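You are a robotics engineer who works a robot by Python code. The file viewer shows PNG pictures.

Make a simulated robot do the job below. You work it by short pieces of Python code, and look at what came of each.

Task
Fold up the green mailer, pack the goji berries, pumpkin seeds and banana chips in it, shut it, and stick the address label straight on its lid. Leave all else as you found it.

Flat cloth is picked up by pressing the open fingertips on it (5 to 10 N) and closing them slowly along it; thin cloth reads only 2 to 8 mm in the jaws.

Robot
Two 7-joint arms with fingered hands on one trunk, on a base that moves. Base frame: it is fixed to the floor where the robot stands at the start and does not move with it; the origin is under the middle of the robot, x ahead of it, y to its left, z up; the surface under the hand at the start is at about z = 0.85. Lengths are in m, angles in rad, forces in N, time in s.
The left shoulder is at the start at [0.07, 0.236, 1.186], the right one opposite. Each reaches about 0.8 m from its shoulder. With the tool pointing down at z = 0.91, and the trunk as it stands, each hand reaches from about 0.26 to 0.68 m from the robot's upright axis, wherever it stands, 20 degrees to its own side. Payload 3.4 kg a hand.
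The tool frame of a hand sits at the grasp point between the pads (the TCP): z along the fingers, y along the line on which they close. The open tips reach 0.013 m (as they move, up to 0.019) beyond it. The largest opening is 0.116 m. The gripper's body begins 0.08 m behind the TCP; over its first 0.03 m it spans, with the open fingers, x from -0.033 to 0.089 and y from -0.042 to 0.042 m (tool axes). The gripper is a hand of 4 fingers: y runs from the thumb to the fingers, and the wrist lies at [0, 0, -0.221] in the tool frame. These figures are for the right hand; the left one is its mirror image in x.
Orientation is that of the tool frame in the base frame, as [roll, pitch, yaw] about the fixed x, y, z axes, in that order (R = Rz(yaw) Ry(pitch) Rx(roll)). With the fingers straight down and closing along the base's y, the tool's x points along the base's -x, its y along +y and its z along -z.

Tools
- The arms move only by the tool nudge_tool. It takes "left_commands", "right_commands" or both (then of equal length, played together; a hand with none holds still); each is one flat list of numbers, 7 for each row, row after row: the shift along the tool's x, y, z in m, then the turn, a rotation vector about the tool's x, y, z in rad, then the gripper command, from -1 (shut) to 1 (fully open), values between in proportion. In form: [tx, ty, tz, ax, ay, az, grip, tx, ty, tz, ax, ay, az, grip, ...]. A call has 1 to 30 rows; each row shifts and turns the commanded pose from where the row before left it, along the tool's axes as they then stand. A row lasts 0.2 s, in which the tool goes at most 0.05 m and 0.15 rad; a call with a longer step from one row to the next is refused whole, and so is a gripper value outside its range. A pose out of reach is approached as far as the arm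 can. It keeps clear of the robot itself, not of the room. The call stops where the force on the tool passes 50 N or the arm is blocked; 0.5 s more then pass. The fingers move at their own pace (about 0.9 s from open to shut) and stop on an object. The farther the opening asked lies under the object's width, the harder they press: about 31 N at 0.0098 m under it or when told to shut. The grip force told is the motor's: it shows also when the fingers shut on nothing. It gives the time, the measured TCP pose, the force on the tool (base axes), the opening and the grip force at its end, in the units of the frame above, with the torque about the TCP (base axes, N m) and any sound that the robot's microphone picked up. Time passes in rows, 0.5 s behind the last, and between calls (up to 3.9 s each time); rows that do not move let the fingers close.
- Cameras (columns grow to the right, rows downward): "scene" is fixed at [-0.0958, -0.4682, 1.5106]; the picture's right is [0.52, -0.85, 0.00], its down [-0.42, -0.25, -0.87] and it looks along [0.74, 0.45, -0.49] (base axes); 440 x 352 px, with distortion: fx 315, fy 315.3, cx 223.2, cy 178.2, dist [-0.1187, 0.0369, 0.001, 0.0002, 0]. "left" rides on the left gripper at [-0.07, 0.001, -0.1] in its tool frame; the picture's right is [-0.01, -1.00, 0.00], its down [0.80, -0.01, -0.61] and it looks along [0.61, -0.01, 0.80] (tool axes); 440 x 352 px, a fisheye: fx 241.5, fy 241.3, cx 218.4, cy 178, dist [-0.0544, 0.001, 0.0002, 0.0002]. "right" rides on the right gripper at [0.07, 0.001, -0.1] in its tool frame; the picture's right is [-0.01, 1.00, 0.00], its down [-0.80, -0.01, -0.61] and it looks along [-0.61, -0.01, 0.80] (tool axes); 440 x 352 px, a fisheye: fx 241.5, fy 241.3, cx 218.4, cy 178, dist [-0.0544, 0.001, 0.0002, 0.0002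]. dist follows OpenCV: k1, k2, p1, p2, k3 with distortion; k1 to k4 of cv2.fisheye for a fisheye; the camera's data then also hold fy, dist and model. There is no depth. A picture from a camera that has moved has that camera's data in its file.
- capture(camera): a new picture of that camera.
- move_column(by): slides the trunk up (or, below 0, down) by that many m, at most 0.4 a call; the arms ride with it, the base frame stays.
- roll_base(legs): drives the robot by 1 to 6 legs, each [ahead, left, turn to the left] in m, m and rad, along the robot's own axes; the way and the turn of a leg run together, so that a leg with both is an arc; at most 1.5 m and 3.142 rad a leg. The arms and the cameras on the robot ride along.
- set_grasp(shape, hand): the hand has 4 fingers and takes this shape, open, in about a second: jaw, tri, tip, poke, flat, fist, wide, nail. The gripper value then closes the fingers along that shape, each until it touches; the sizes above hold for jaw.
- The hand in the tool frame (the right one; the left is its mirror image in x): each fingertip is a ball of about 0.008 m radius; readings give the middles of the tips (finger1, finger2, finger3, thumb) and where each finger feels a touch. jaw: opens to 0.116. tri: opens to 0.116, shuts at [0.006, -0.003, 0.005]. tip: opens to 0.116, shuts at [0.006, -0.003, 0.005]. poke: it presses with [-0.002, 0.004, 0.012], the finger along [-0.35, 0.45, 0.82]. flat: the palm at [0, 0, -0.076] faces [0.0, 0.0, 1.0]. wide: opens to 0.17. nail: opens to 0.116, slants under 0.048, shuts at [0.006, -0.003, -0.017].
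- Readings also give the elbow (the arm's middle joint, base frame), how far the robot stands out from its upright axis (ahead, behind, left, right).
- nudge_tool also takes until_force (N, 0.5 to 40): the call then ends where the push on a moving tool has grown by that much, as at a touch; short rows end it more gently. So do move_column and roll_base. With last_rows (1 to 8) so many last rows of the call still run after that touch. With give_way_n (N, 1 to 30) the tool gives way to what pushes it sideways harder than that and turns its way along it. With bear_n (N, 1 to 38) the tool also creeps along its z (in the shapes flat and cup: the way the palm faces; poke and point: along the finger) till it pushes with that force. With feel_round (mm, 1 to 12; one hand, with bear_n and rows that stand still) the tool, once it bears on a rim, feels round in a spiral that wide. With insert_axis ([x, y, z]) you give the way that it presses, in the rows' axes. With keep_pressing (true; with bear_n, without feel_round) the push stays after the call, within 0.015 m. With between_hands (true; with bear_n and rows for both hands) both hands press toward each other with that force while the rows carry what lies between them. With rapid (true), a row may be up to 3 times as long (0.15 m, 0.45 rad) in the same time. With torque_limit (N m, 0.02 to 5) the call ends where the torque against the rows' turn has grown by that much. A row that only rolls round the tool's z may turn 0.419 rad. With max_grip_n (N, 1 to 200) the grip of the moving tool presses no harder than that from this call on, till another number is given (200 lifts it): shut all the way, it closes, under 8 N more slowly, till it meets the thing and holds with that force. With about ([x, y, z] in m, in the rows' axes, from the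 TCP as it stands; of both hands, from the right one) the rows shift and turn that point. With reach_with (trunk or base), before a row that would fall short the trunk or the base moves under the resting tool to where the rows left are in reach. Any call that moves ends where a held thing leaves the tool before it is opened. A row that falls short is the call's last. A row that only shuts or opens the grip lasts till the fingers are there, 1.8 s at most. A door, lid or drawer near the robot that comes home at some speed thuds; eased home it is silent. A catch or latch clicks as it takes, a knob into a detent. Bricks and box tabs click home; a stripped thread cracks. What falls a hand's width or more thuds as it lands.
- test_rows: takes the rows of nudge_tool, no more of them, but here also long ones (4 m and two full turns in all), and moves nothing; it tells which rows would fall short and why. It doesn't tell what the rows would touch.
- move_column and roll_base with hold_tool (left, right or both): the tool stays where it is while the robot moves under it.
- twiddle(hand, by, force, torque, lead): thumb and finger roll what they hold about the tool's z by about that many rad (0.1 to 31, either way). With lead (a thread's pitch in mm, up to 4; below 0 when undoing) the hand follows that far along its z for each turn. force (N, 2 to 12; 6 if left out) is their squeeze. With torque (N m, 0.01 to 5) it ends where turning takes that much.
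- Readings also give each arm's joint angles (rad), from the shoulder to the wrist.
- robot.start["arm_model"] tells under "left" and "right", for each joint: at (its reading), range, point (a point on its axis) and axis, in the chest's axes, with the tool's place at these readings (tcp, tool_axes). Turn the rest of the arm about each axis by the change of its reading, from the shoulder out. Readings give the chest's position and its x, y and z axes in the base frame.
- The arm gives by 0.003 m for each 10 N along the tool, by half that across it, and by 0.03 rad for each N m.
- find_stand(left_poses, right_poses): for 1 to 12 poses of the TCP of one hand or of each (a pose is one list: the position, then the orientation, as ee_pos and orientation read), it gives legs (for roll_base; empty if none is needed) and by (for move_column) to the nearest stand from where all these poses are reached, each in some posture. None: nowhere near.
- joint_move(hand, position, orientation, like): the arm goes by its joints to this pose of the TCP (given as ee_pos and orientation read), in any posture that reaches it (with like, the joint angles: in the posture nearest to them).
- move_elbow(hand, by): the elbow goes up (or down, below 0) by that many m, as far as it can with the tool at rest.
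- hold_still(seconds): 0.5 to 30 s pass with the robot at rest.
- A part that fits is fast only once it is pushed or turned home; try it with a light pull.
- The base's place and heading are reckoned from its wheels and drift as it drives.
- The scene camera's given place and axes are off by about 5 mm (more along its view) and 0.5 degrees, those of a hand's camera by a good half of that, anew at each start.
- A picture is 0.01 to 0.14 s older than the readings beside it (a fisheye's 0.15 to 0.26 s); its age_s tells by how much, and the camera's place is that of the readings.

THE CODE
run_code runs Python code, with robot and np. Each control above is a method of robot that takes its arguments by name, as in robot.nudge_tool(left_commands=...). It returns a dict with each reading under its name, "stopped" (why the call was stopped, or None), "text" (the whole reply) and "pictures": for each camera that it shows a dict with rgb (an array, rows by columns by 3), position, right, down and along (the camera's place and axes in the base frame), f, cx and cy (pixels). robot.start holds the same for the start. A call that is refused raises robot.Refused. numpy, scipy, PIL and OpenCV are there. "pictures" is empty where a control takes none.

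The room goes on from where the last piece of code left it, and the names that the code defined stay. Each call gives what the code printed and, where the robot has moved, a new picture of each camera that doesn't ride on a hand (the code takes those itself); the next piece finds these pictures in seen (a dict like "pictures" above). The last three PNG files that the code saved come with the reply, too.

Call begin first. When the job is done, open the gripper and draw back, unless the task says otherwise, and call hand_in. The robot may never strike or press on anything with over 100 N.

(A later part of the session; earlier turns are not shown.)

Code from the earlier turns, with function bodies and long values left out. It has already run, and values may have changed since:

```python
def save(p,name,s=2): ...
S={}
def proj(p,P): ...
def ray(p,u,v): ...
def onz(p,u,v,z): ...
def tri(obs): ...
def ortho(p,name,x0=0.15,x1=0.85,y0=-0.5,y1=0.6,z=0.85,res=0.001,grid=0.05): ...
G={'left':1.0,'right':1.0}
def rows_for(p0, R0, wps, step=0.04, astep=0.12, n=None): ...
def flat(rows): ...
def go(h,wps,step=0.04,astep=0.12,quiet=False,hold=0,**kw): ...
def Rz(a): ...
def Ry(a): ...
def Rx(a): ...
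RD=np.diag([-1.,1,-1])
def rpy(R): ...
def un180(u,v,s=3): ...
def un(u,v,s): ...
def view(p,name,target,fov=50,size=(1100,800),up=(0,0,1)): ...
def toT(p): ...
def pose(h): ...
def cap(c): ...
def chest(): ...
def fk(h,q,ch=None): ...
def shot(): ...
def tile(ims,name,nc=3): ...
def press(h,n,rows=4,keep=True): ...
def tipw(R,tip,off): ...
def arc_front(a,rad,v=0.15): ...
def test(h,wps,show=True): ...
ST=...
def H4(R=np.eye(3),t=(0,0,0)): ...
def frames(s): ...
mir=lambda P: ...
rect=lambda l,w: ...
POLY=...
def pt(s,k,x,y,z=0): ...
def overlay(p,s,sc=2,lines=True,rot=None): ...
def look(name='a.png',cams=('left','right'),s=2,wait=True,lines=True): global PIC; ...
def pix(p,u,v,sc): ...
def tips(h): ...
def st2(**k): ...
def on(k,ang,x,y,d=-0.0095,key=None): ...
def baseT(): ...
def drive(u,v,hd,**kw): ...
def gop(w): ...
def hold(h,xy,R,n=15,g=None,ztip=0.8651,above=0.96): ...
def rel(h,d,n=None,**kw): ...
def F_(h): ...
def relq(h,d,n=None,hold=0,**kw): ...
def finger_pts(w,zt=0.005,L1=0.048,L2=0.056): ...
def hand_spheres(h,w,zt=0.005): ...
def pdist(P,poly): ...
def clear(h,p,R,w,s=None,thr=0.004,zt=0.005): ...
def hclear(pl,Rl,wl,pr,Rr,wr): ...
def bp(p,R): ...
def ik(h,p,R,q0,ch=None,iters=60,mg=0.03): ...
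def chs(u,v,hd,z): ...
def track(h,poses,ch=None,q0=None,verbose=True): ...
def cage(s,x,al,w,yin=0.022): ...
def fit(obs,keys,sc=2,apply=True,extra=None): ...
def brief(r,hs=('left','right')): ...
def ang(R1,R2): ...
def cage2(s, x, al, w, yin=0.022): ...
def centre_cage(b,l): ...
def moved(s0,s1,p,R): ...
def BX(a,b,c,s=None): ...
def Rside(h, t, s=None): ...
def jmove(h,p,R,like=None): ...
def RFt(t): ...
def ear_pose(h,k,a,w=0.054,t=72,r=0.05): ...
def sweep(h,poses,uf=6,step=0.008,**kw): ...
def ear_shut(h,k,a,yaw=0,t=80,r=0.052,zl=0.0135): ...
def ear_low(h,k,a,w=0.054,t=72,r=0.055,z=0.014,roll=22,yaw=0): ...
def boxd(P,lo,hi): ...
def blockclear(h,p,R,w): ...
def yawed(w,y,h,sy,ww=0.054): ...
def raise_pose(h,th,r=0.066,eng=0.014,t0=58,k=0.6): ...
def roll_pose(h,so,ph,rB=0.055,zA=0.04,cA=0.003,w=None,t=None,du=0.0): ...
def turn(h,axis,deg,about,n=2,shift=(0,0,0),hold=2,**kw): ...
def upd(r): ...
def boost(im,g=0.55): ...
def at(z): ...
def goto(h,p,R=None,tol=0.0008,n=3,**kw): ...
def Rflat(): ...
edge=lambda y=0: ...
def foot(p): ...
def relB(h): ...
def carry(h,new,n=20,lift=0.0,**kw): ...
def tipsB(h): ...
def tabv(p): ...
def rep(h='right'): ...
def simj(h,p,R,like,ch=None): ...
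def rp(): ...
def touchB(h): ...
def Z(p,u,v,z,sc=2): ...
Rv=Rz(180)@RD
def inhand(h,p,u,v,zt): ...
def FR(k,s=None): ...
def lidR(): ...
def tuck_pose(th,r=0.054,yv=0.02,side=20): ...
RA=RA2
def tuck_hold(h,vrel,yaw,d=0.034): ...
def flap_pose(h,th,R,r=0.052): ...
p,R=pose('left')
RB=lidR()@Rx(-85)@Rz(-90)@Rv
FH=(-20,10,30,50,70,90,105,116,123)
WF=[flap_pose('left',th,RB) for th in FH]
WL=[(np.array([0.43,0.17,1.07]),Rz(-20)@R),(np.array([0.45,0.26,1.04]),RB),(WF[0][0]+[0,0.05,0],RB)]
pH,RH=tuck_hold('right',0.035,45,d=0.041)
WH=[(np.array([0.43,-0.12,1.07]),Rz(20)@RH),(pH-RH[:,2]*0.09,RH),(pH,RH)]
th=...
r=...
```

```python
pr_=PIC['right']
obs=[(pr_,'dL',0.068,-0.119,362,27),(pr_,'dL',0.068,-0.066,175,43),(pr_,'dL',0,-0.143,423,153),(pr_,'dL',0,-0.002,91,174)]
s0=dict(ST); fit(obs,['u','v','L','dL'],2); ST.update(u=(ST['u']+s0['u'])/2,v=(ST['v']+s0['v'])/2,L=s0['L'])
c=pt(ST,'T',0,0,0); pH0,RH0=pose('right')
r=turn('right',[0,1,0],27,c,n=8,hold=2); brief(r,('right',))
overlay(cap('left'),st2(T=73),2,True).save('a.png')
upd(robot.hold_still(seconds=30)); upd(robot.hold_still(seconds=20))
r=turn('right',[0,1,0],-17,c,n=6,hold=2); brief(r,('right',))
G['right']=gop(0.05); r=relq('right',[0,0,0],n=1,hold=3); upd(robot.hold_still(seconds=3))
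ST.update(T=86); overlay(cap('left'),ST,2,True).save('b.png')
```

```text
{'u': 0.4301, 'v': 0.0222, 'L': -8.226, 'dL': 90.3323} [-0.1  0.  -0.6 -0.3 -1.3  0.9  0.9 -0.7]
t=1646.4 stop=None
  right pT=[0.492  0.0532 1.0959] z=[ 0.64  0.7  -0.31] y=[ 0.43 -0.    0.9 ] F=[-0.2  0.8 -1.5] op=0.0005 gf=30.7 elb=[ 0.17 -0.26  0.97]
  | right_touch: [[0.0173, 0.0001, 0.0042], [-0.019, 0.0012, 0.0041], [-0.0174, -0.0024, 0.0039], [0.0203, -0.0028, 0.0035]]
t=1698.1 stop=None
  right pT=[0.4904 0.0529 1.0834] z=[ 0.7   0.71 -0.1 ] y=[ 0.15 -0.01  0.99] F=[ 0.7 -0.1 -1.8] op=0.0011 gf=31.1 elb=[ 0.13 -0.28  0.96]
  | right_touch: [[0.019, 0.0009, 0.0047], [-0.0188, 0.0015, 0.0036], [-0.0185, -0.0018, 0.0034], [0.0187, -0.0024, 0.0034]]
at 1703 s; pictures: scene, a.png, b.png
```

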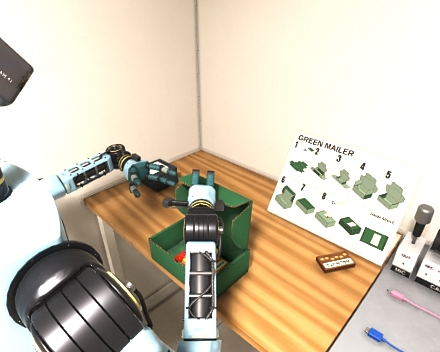

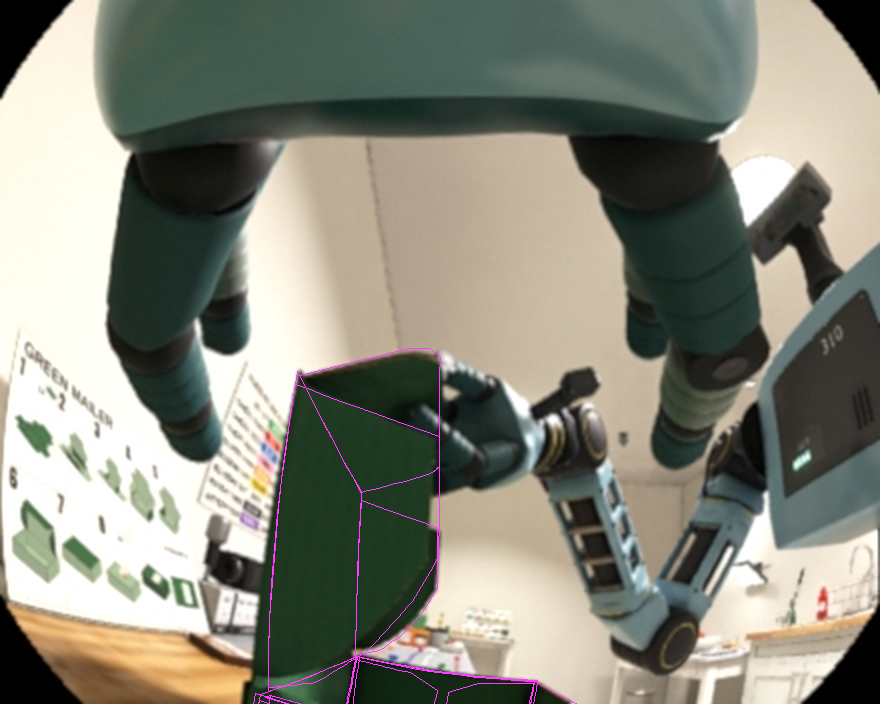

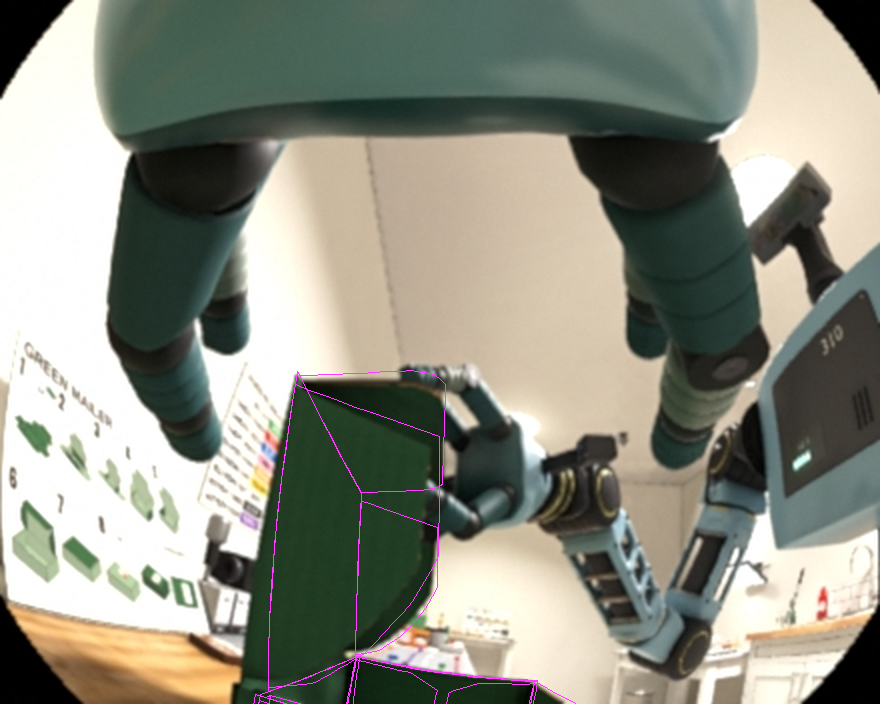

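```python
import inspect
print(ST)
print(pose('right')); print(pose('left'))
print(POLY.keys())
```

```text
{'u': 0.4317778884818532, 'v': 0.021592325496262253, 'z': 0.8515, 'yaw': -0.1224503396035033, 'pitch': 0, 'roll': 0, 'F': 91.63769790702838, 'B': 90, 'L': -8.935787960604543, 'T': 86, 'eFL': 90, 'eFR': 82.74779294338268, 'eBL': 90, 'eBR': 85.97905543916812, 'sL': 90, 'sR': 90, 'iL': 180, 'iR': 180, 'dL': 90.33230609253695, 'dR': 98.71916523396823}
(array([0.4904, 0.0526, 1.0837]), array([[-0.6972,  0.1528,  0.7004],
       [ 0.7081, -0.0055,  0.7061],
       [ 0.1118,  0.9882, -0.1044]]))
(array([0.4575, 0.2184, 1.0396]), array([[ 0.1486, -0.9886, -0.0253],
       [-0.0825,  0.0131, -0.9965],
       [ 0.9854,  0.1502, -0.0796]]))
dict_keys(['base', 'F', 'B', 'L', 'T', 'eBL', 'eBR', 'eFL', 'eFR', 'dL', 'dR', 'sL', 'sR', 'rL', 'rR', 'iL', 'iR'])
at 1703 s; pictures: none, as the robot has not moved
```

```python
p,R=pose('right')
print(clear('right',p,R,0.05))
for d in (0.02,0.04,0.06,0.09): print(d,clear('right',p-d*R[:,2],R,0.05))
print(test('right',[(p-0.09*R[:,2],R,gop(0.05))]))
```

```text
{}
0.02 {}
0.04 {}
0.06 {}
0.09 {}
every row is in reach
every row is in reach
at 1703 s; pictures: scene
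```

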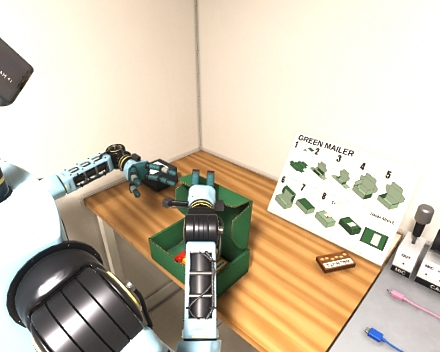

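```python
p,R=pose('right')
go('right',[(p-0.09*R[:,2],R,gop(0.05))],step=0.015,hold=1)
look()
print(S['right_joint angles'],S['left_joint angles'])
```

```text
t=1704.6 stop=None
  right pT=[ 0.4277 -0.0133  1.0922] z=[ 0.7   0.71 -0.1 ] y=[ 0.15 -0.01  0.99] F=[-0.4  0.1  0. ] op=0.0500 gf=0.1 elb=[ 0.07 -0.34  0.97]
[-0.002, 0.469, -0.389, 2.436, 0.579, -0.705, 0.072] [0.463, 0.749, -0.257, 1.349, -0.866, 1.576, 0.278]
at 1705 s; pictures: scene, a.png, b.png
```

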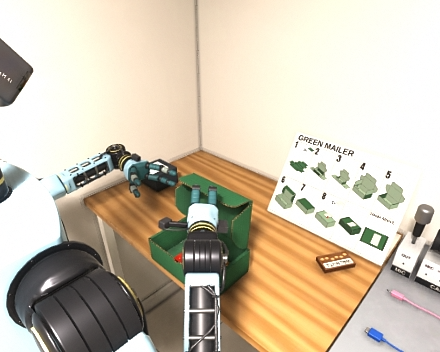

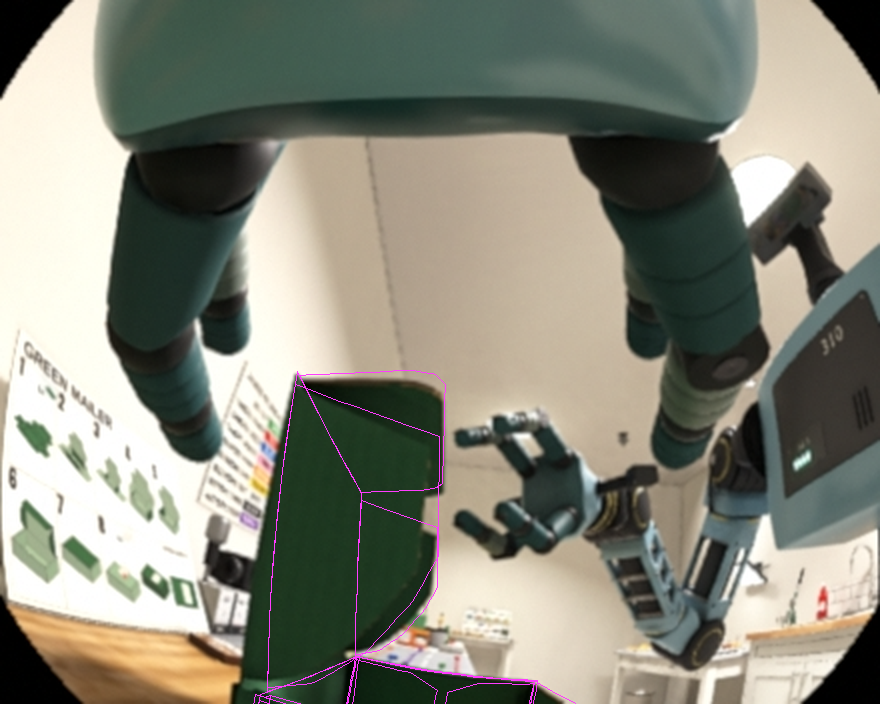

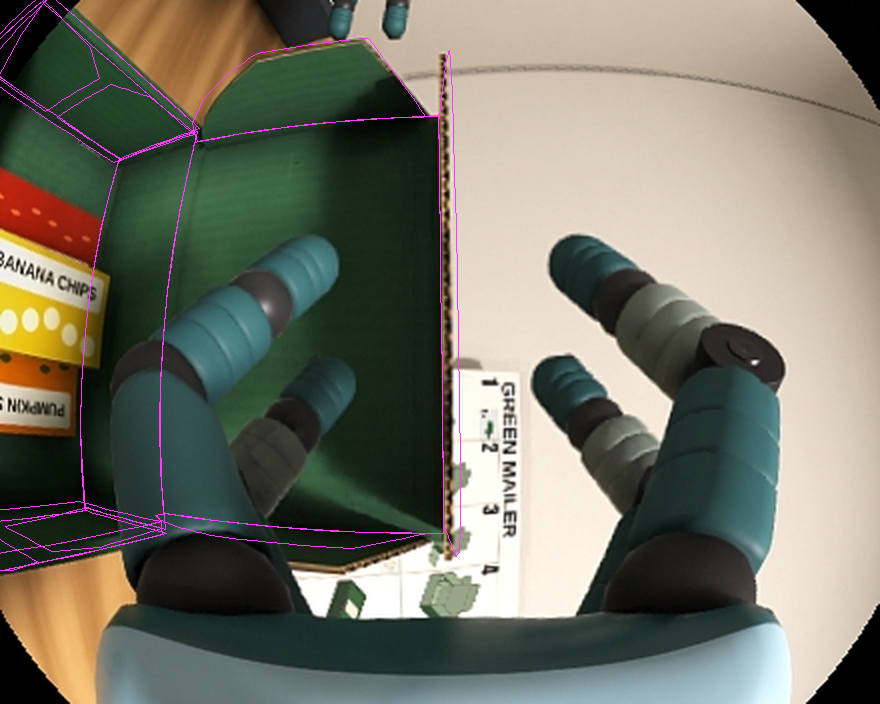

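```python
def lid_pose(L,r,yv=-0.02,t=0,side=20):
    s=st2(L=L)
    R=Rz(s['yaw'])@Ry(-t)@Rx(side)@RD
    tip=pt(s,'L',r,yv,-0.0115); return tip-R@np.array([0.019,0,0.005]),R,s
RH=Rx(-50)@Rv
def rim_hold(dz=0,ur=0.02,vr=0.120):
    R=Rz(ST['yaw'])@RH
    return BX(ur,vr,0.082+0.008+dz)-R@np.array([0,0.010,0.005]),R
RP=Rx(20)@RD
path=[(np.array([0.40,-0.05,1.14]),RP),(np.array([0.58,-0.02,1.14]),RP)]
for L,r in[(-9,0.135),(0,0.13),(15,0.12),(30,0.10),(45,0.08),(55,0.07),(63,0.07)]:
    p,R,s=lid_pose(L,r); path.append((p,R)); print(L,p.round(3),clear('right',p,R,0.0,s),hclear(*rim_hold(),0.004,p,R,0.0),clear('left',*rim_hold(),0.004,s))
track('right',path)
pl,Rl=rim_hold()
track('left',[(pl+[0,0.04,0.08],Rl),(pl,Rl)])
print(blockclear('left',pl,Rl,0.004))
```

```text
-9 [ 0.56  -0.     1.065] {'tipc+:L': 2, 'finc+:L': -1, 'finc+:T': -1, 'tipc-:L': 2, 'finc-:L': -1, 'finc-:T': -1} 0.159 {'tipc+:sL': 2, 'tipc+:rL': 1, 'tipc+:iL': 3, 'tipc-:sL': 3, 'tipc-:rL': 4, 'tipo+:sL': 2, 'tipo+:rL': 1, 'tipo+:iL': 3, 'tipo-:sL': 3, 'tipo-:rL': 4}
0 [ 0.539 -0.     1.064] {'tipc+:L': 2, 'finc+:L': 1, 'finc+:T': 1, 'tipc-:L': 2, 'finc-:L': 1, 'finc-:T': 1} 0.152 {'tipc+:sL': 2, 'tipc+:rL': 1, 'tipc+:iL': 3, 'tipc-:sL': 3, 'tipc-:rL': 4, 'tipo+:sL': 2, 'tipo+:rL': 1, 'tipo+:iL': 3, 'tipo-:sL': 3, 'tipo-:rL': 4}
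15 [ 0.508 -0.     1.053] {'tipc+:L': 3, 'tipc-:L': 1, 'finc-:L': 3} 0.141 {'tipc+:sL': 2, 'tipc+:rL': 1, 'tipc+:iL': 3, 'tipc-:sL': 3, 'tipc-:rL': 4, 'tipo+:dL': 2, 'tipo+:sL': 2, 'tipo+:rL': 1, 'tipo+:iL': 3, 'tipo-:sL': 3, 'tipo-:rL': 4}
30 [ 0.487 -0.     1.026] {'tipc+:L': 3, 'tipc-:L': 1} 0.131 {'tipc+:dL': 2, 'tipc+:sL': 2, 'tipc+:rL': 1, 'tipc+:iL': 3, 'tipc-:sL': 3, 'tipc-:rL': 4, 'tipo+:dL': 2, 'tipo+:sL': 2, 'tipo+:rL': 1, 'tipo+:iL': 3, 'tipo-:sL': 3, 'tipo-:rL': 4}
45 [ 0.479 -0.     0.998] {'tipc+:L': 4, 'tipc-:L': 0} 0.124 {'tipc+:dL': 2, 'tipc+:sL': 2, 'tipc+:rL': 1, 'tipc+:iL': 3, 'tipc-:sL': 3, 'tipc-:rL': 4, 'tipo+:dL': 2, 'tipo+:sL': 2, 'tipo+:rL': 1, 'tipo+:iL': 3, 'tipo-:sL': 3, 'tipo-:rL': 4}
55 [ 0.477 -0.     0.983] {'tipc-:L': 0} 0.12 {'tipc+:dL': 2, 'tipc+:sL': 2, 'tipc+:rL': 1, 'tipc+:iL': 3, 'tipc-:sL': 3, 'tipc-:rL': 4, 'tipo+:dL': 2, 'tipo+:sL': 2, 'tipo+:rL': 1, 'tipo+:iL': 3, 'tipo-:sL': 3, 'tipo-:rL': 4}
63 [ 0.47  -0.     0.976] {'tipc-:L': 0} 0.118 {'tipc+:dL': 2, 'tipc+:sL': 2, 'tipc+:rL': 1, 'tipc+:iL': 3, 'tipc-:sL': 3, 'tipc-:rL': 4, 'tipo+:L': 4, 'tipo+:dL': 2, 'tipo+:sL': 2, 'tipo+:rL': 1, 'tipo+:iL': 3, 'tipo-:sL': 3, 'tipo-:rL': 4}
   right 0 [ 1.25  0.47 -0.75  1.84  1.56 -1.95 -0.3 ] elb [ 0.29 -0.33  1.15] wr [ 0.4  -0.13  1.35]
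   right 0 [ 1.63  0.   -0.91  0.57  1.33 -1.78 -1.  ] elb [ 0.31 -0.2   1.25] wr [ 0.58 -0.1   1.35]
   right 0 [ 1.4   0.11 -0.94  0.92  1.31 -1.7  -0.85] elb [ 0.31 -0.23  1.18] wr [ 0.56 -0.08  1.27]
   right 0 [ 1.34  0.17 -0.93  1.09  1.32 -1.72 -0.76] elb [ 0.31 -0.25  1.17] wr [ 0.54 -0.08  1.27]
   right 0 [ 1.26  0.25 -0.93  1.32  1.32 -1.73 -0.64] elb [ 0.3  -0.27  1.15] wr [ 0.51 -0.08  1.26]
   right 0 [ 1.17  0.31 -0.94  1.45  1.3  -1.69 -0.59] elb [ 0.3  -0.29  1.13] wr [ 0.49 -0.08  1.23]
   right 0 [ 1.11  0.33 -0.96  1.49  1.28 -1.65 -0.59] elb [ 0.29 -0.29  1.11] wr [ 0.48 -0.08  1.21]
   right 0 [ 1.08  0.34 -0.98  1.5   1.26 -1.62 -0.59] elb [ 0.28 -0.3   1.1 ] wr [ 0.48 -0.08  1.19]
   right 0 [ 1.06  0.36 -0.98  1.54  1.25 -1.61 -0.58] elb [ 0.28 -0.3   1.1 ] wr [ 0.47 -0.08  1.18]
   left 0 [ 0.76  0.98 -0.67  1.66 -1.19  1.38  2.01] elb [0.17 0.46 1.11] wr [0.45 0.36 1.16]
   left 0 [ 0.66  0.87 -0.76  1.61 -1.3   1.24  1.94] elb [0.17 0.44 1.08] wr [0.45 0.32 1.08]
0.167
at 1705 s; pictures: none, as the robot has not moved
```

```python
print(test('left',[(pl+[0,0.05,0.08],Rl)]))
print(test('right',[(np.array([0.40,-0.05,1.14]),RP)]))
go('left',[(pl+[0,0.05,0.08],Rl,1)],hold=1)
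go('right',[(np.array([0.40,-0.05,1.14]),RP,1)],hold=1)
look()
```

```text
every row is in reach
every row is in reach
every row is in reach
every row is in reach
t=1708.4 stop=None
  left pT=[0.4495 0.2018 1.0156] z=[ 0.   -0.76 -0.65] y=[-0.   -0.65  0.76] F=[-0.4 -1.1  0.1] op=0.1155 gf=0.1 elb=[0.16 0.47 1.11]
t=1711.4 stop=None
  right pT=[ 0.3986 -0.0478  1.1406] z=[-0.    0.34 -0.94] y=[0.01 0.94 0.34] F=[-0.2 -0.8 -0.4] op=0.1150 gf=0.1 elb=[ 0.29 -0.35  1.17]
at 1712 s; pictures: scene, a.png, b.png
```

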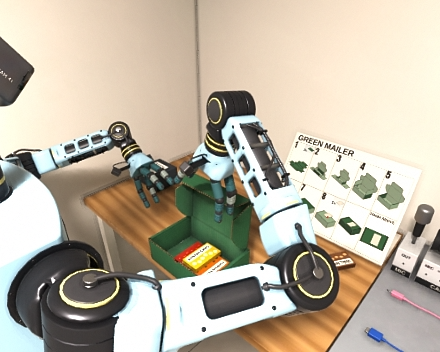

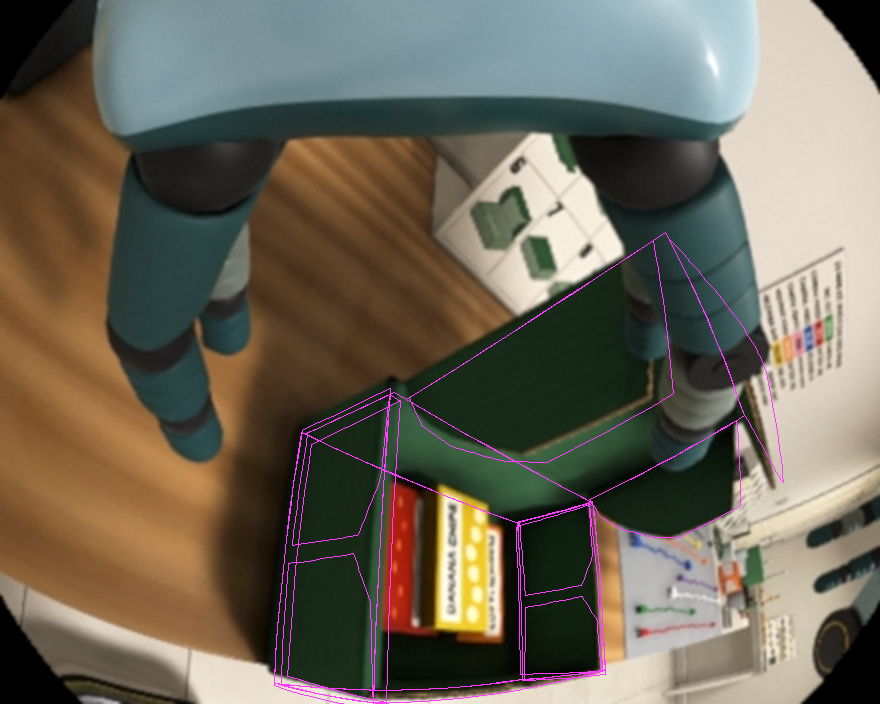

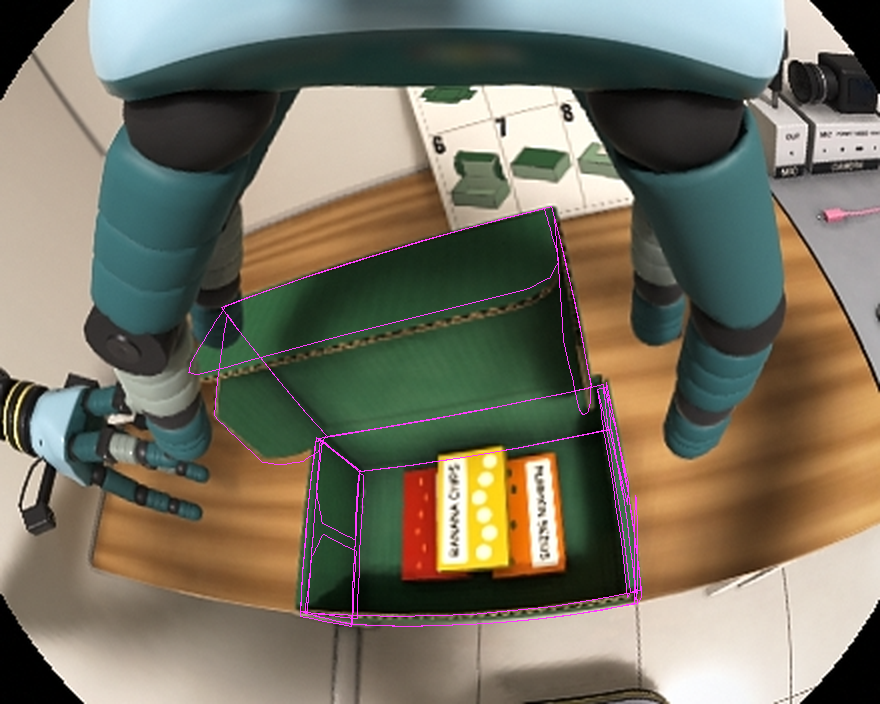

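```python
a=PIC['left'];b=PIC['right']
obs=[(a,'B',0.0775,0.118,392,380),(a,'base',-0.0768,0.1205,272,667),(a,'base',0.0768,0.1205,300,425),(a,'dL',0.068,-0.066,523,453),(a,'dL',0.068,-0.119,650,398),(a,'B',0.0775,-0.118,592,498),(a,'F',0.0775,0.118,603,668),
(b,'L',0.15,-0.109,556,208),(b,'L',0.15,0.109,222,308),(b,'B',0.0775,-0.118,603,379),(b,'F',0.0775,0.118,637,594),(b,'F',0.0775,-0.118,301,612),(b,'B',0.0775,0.118,317,437),(b,'dL',0.068,-0.066,262,460),(b,'dL',0.068,-0.119,216,415),(b,'T',0.071,-0.089,530,298),(a,'T',0.071,-0.089,773,484),(a,'dR',0.068,0.066,672,535),(a,'dR',0.068,0.119,733,508)]
fit(obs,['u','v','yaw','L','dL','T','dR','F'])
overlay(a,ST).save('a.png'); overlay(b,ST).save('b.png')
view(b,'c.png',pt(ST,'L',0.08,0),fov=60)
```

```text
{'u': 0.439, 'v': 0.0211, 'yaw': -0.3362, 'L': -4.8371, 'dL': 84.8123, 'T': 85.1888, 'dR': 101.2682, 'F': 85.8729} [-1.6  0.4 -1.1 -1.6 -1.9  2.1 -2.7 -0.2 -4.2  2.6  0.9  1.7 -0.1 -1.4  1.6  0.2  1.4 -0.2  0.8  1.7  0.1  0.9 -0.7  0.2 -1.1  3.9  1.4 -0.5  2.8 -2.6  0.5
 -1.6 -3.8 -2.3  0.5 -0.1 -1.2  0.2]
at 1712 s; pictures: a.png, b.png, c.png
```

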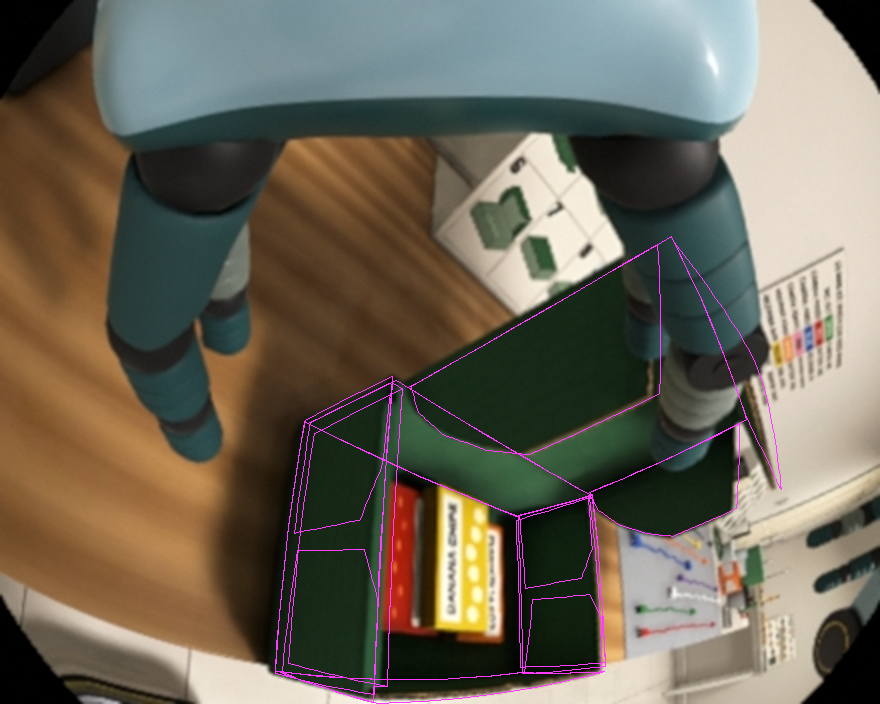

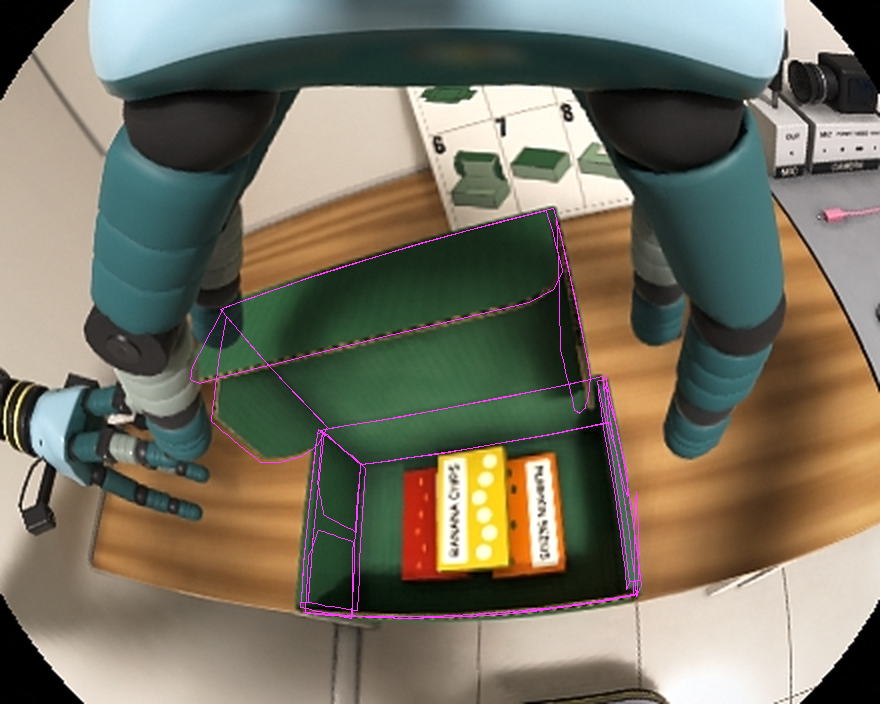

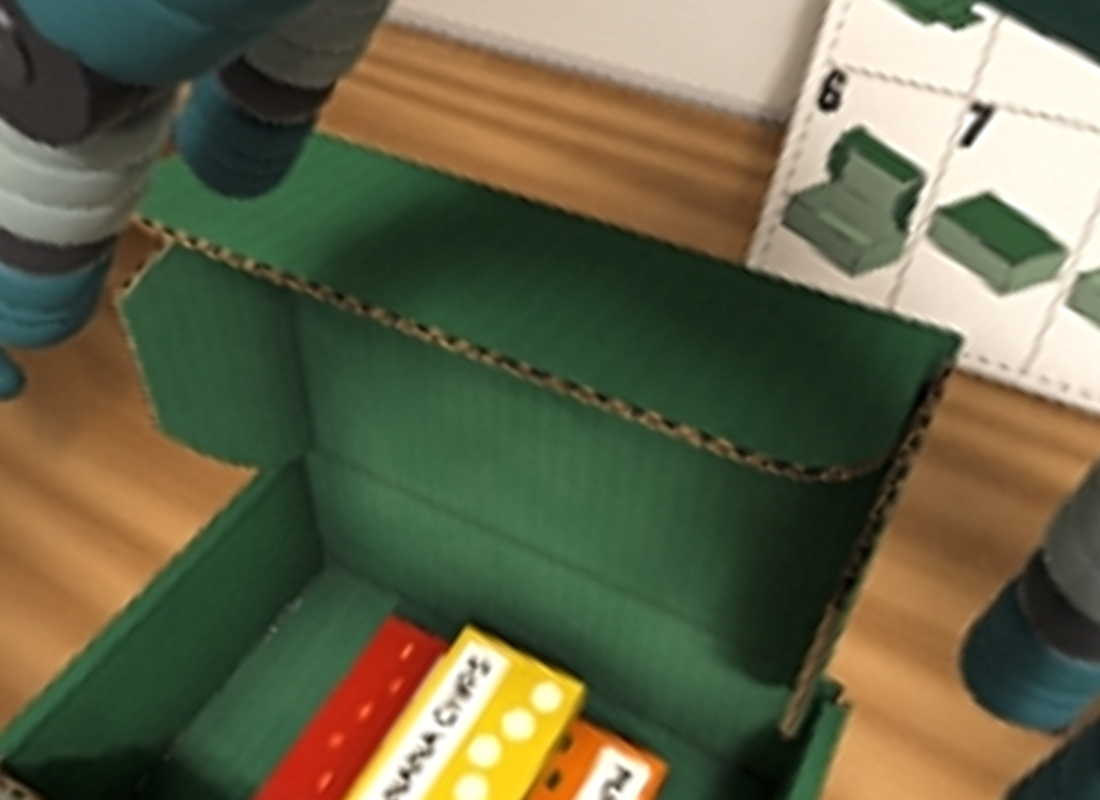

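```python
ST['F']=87
pl,Rl=rim_hold(ur=0.012,vr=0.121)
for d in ([0,0.04,0.02],[0,0,0.006]): print(clear('left',pl+d,Rl,0.004))
go('left',[(pl+[0,0.05,0.05],Rl,gop(0.004)),(pl+[0,0.035,0.015],Rl)],step=0.02,hold=3)
goto('left',pl+[0,0,0.007],Rl,step=0.012)
print(tipsB('left'))
p,R,s=lid_pose(-5,0.132,yv=0.0)
go('right',[(np.array([0.42,-0.03,1.145]),RP,-1),(np.array([p[0]+0.025,p[1],1.135]),R),(p+[0.02,0,0],R)],step=0.03,hold=1)
look()
```

```text
{}
{'tipc-:sL': 4, 'tipc-:rL': 4, 'fino+:dL': 2, 'tipo-:sL': 4, 'tipo-:rL': 4}
t=1713.9 stop=None
  left pT=[0.4527 0.1877 0.9509] z=[-0.01 -0.77 -0.64] y=[-0.   -0.64  0.77] F=[-0.1  0.4  0.8] op=0.0696 gf=0.1 elb=[0.16 0.46 1.09]
[[-0.008   0.123   0.0965]
 [ 0.0297  0.1222  0.0969]
 [ 0.0302  0.1355  0.0816]
 [-0.0072  0.1367  0.0819]]
t=1720.4 stop=None
  right pT=[0.5787 0.0183 1.0648] z=[ 0.    0.34 -0.94] y=[0.   0.94 0.34] F=[1.2 0.2 0.4] op=0.0451 gf=0.1 elb=[ 0.32 -0.21  1.21]
at 1722 s; pictures: scene, a.png, b.png
```

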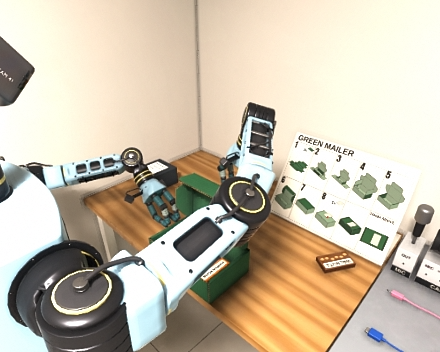

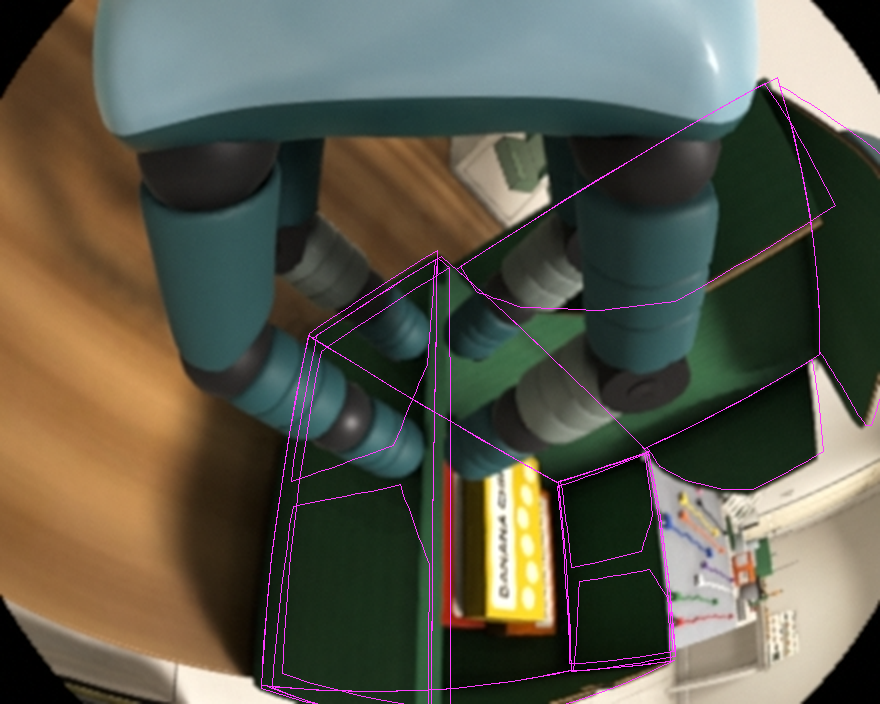

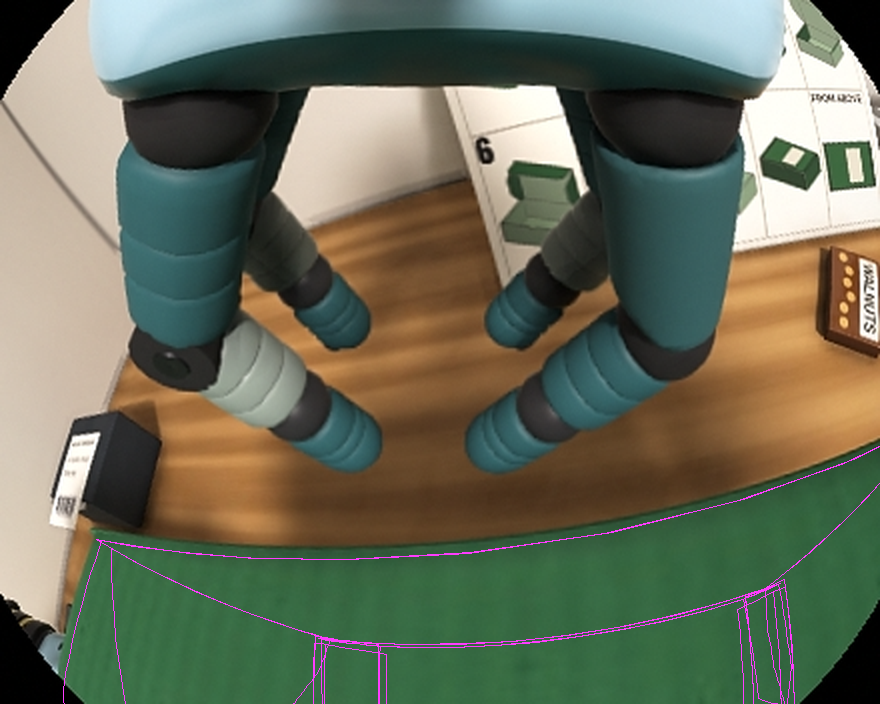

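```python
upd(robot.hold_still(seconds=1)); print(S['right_opening'],S['left_opening'],G, F_('left'))
r=relq('left',[0,0,-0.012],n=8,until_force=4); brief(r,('left',)); print(tipsB('left'),touchB('left'))
for i in range(5):
    r=relq('left',[0,0,0],n=1,hold=2); f=F_('left'); print(f)
    if f[2]>12: break
    relq('left',[0,0,-min(0.002,(14-f[2])*0.00025)],n=2)
print(tipsB('left'),touchB('left'))
look(cams=('left',))
```

```text
0.0 0.0049 {'left': -0.9310344827586207, 'right': -1} [-0.3497 -0.2788  0.1   ]
t=1725.0 stop=None
  left pT=[0.4501 0.1559 0.9303] z=[-0.   -0.77 -0.64] y=[-0.01 -0.64  0.77] F=[0.3 0.4 1.8] op=0.0050 gf=0.0 elb=[0.17 0.45 1.08]
  | left_touch: [[-0.0179, 0.0075, 0.0106], [0.0185, 0.0082, 0.0114], -, -]
[[-0.0088  0.1239  0.0855]
 [ 0.0289  0.1231  0.085 ]
 [ 0.0295  0.1372  0.0696]
 [-0.0079  0.1385  0.0698]] [array([-0.0077,  0.122 ,  0.0792]), array([0.0287, 0.1208, 0.0794])]
[1.3217 0.9966 2.    ]
[-0.5722  0.2873  6.8   ]
[-2.3806  0.6186 12.3   ]
[[-0.0099  0.1236  0.0848]
 [ 0.0287  0.1245  0.0842]
 [ 0.0289  0.1366  0.0691]
 [-0.0085  0.1379  0.0692]] [array([-0.011 ,  0.1174,  0.0804]), array([0.0264, 0.1181, 0.0806])]
at 1730 s; pictures: scene, a.png
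```

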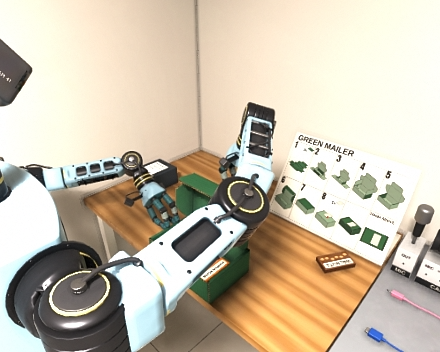

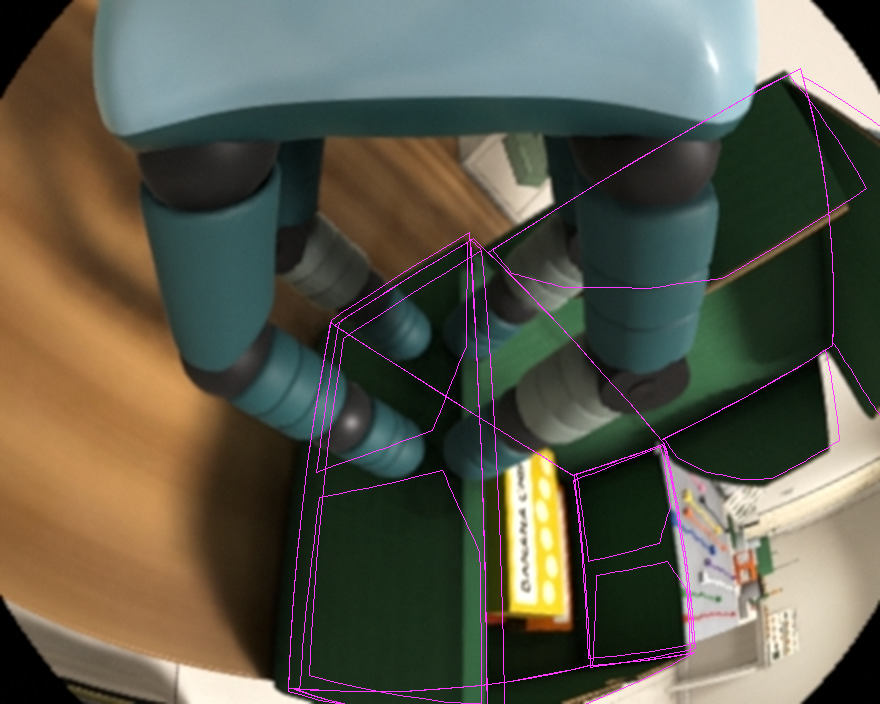

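```python
def lidto(seq,yv=0.0,step=0.008,uf=8):
    for L,r in seq:
        p,R,s=lid_pose(L,r,yv=yv)
        rr=go('right',[(p,R)],step=step,hold=2,quiet=True,until_force=uf)
        print(L,r,rr['stopped'],(pose('right')[0]-p).round(4),'FR',F_('right').round(1),'FL',F_('left').round(1),[t is not None for t in S['right_touch']])
        ST['L']=L
        if rr['stopped']: break
lidto([(-3,0.132),(5,0.13),(14,0.125),(22,0.115)])
look()
```

```text
-3 0.132 None [ 0.0001 -0.0009 -0.0017] FR [-0.5 -0.5  0.9] FL [-3.4 -0.1 11.9] [True, True, True, True]
5 0.13 None [0.0016 0.0004 0.0024] FR [ 0.2 -0.2  0.5] FL [-3.9  0.7 12.1] [False, False, False, True]
14 0.125 None [-0.0016  0.0015  0.    ] FR [ 1.5 -0.5  0.9] FL [-3.7  1.2 12. ] [False, False, False, True]
22 0.115 None [ 0.0007 -0.0002 -0.001 ] FR [ 1.5 -0.1  0.6] FL [-3.1  1.3 12.7] [False, False, False, True]
at 1738 s; pictures: scene, a.png, b.png
```

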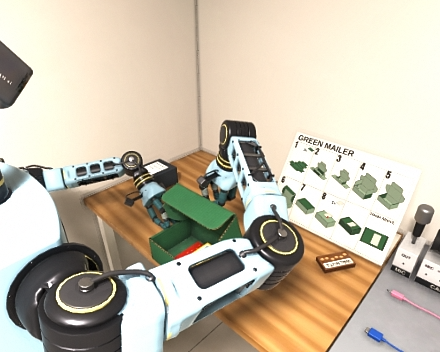

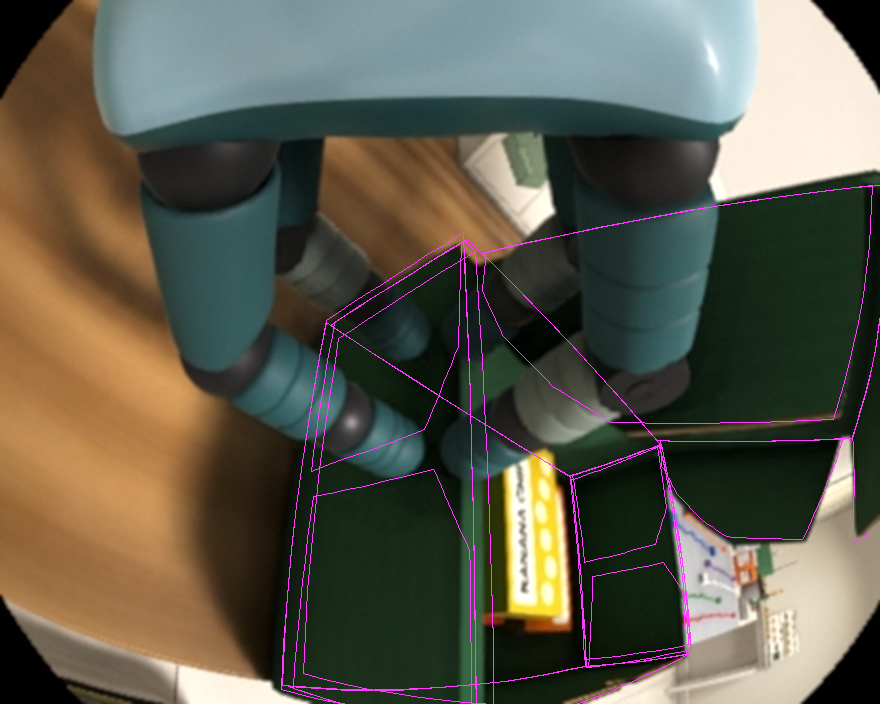

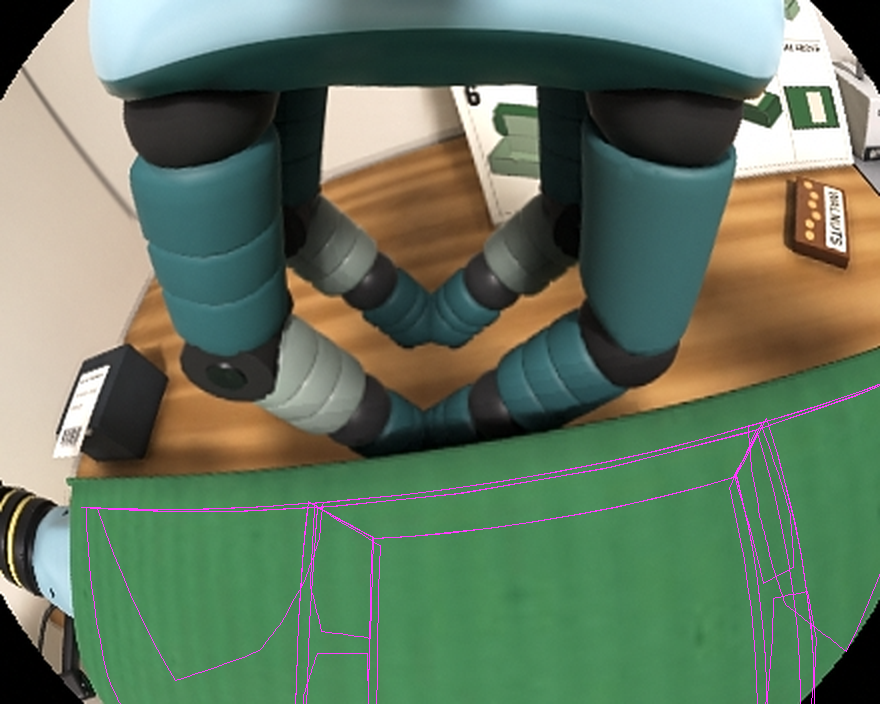

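```python
lidto([(28,0.108),(34,0.10),(40,0.092)])
look(cams=('left',))
boost(overlay(PIC['left'],ST,2,False)).save('b.png')
sc=cap('scene'); boost(view(sc,None,BX(0,0,0.1),fov=24),0.7).save('c.png')
```

```text
28 0.108 None [0.0013 0.0011 0.0021] FR [ 1.7 -1.   1.8] FL [-2.8  1.7 12. ] [False, False, False, True]
34 0.1 None [-0.0017 -0.0008 -0.0022] FR [2.1 0.6 2.4] FL [-2.5  1.8 12.8] [False, False, False, True]
40 0.092 None [0.0001 0.0004 0.    ] FR [1.9 0.  2.8] FL [-1.3  0.7 12. ] [False, False, False, True]
at 1743 s; pictures: scene, a.png, b.png, c.png
```

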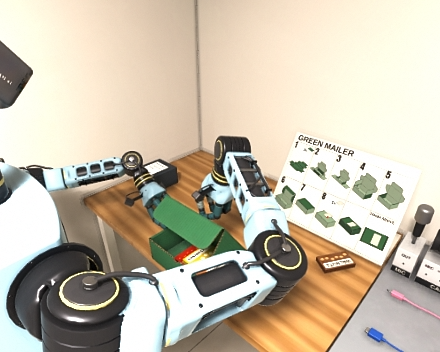

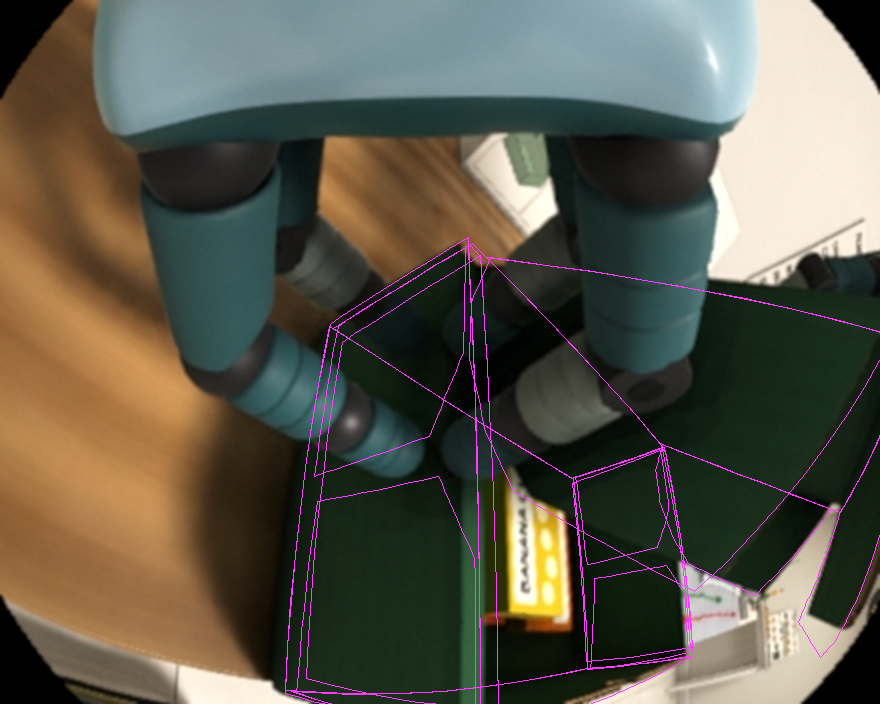

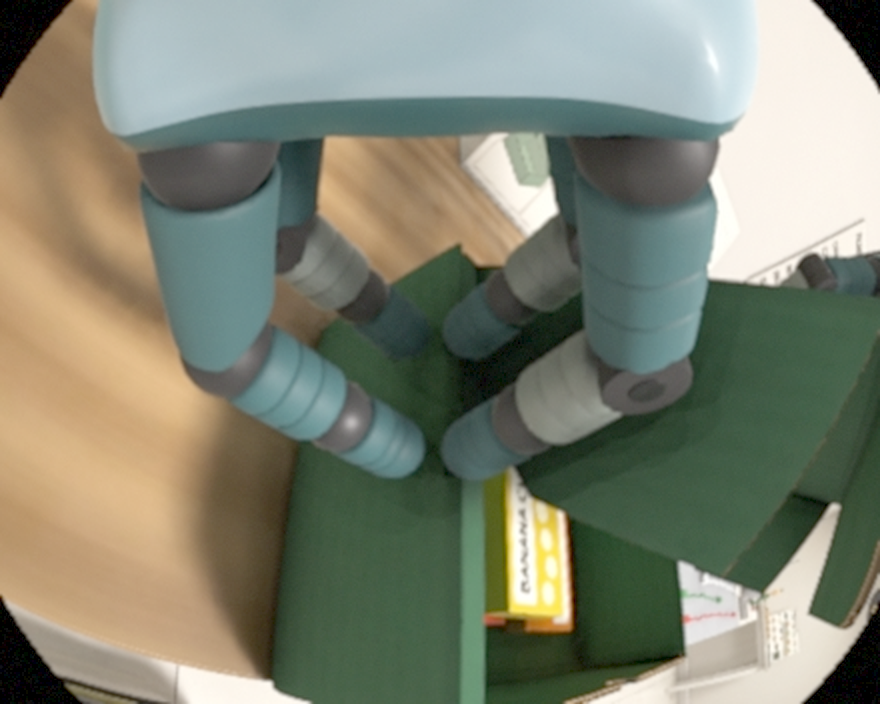

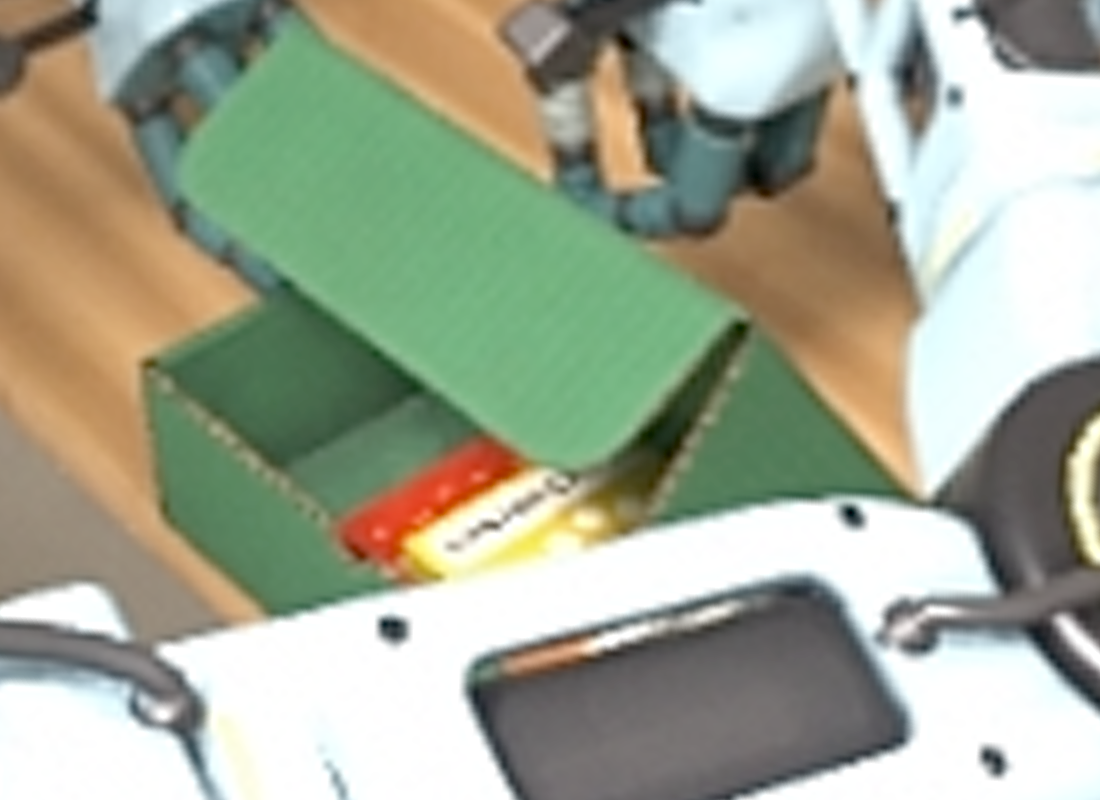

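```python
lidto([(46,0.085),(52,0.078),(56,0.074)])
look(cams=('left',))
boost(overlay(PIC['left'],ST,2,False)).save('b.png')
sc=cap('scene'); boost(view(sc,None,BX(0,0,0.1),fov=24),0.7).save('c.png')
```

```text
46 0.085 None [ 0.0011  0.0004 -0.0004] FR [0.8 0.8 3. ] FL [-2.1  2.2 12.3] [False, False, False, True]
52 0.078 None [-0.0011  0.0011  0.001 ] FR [1.2 0.8 4. ] FL [-1.8  0.9 11.4] [False, False, False, True]
56 0.074 None [ 0.0003 -0.0015  0.0007] FR [0.6 0.6 2.7] FL [-2.5  1.3 11.6] [False, False, False, True]
at 1746 s; pictures: scene, a.png, b.png, c.png
```

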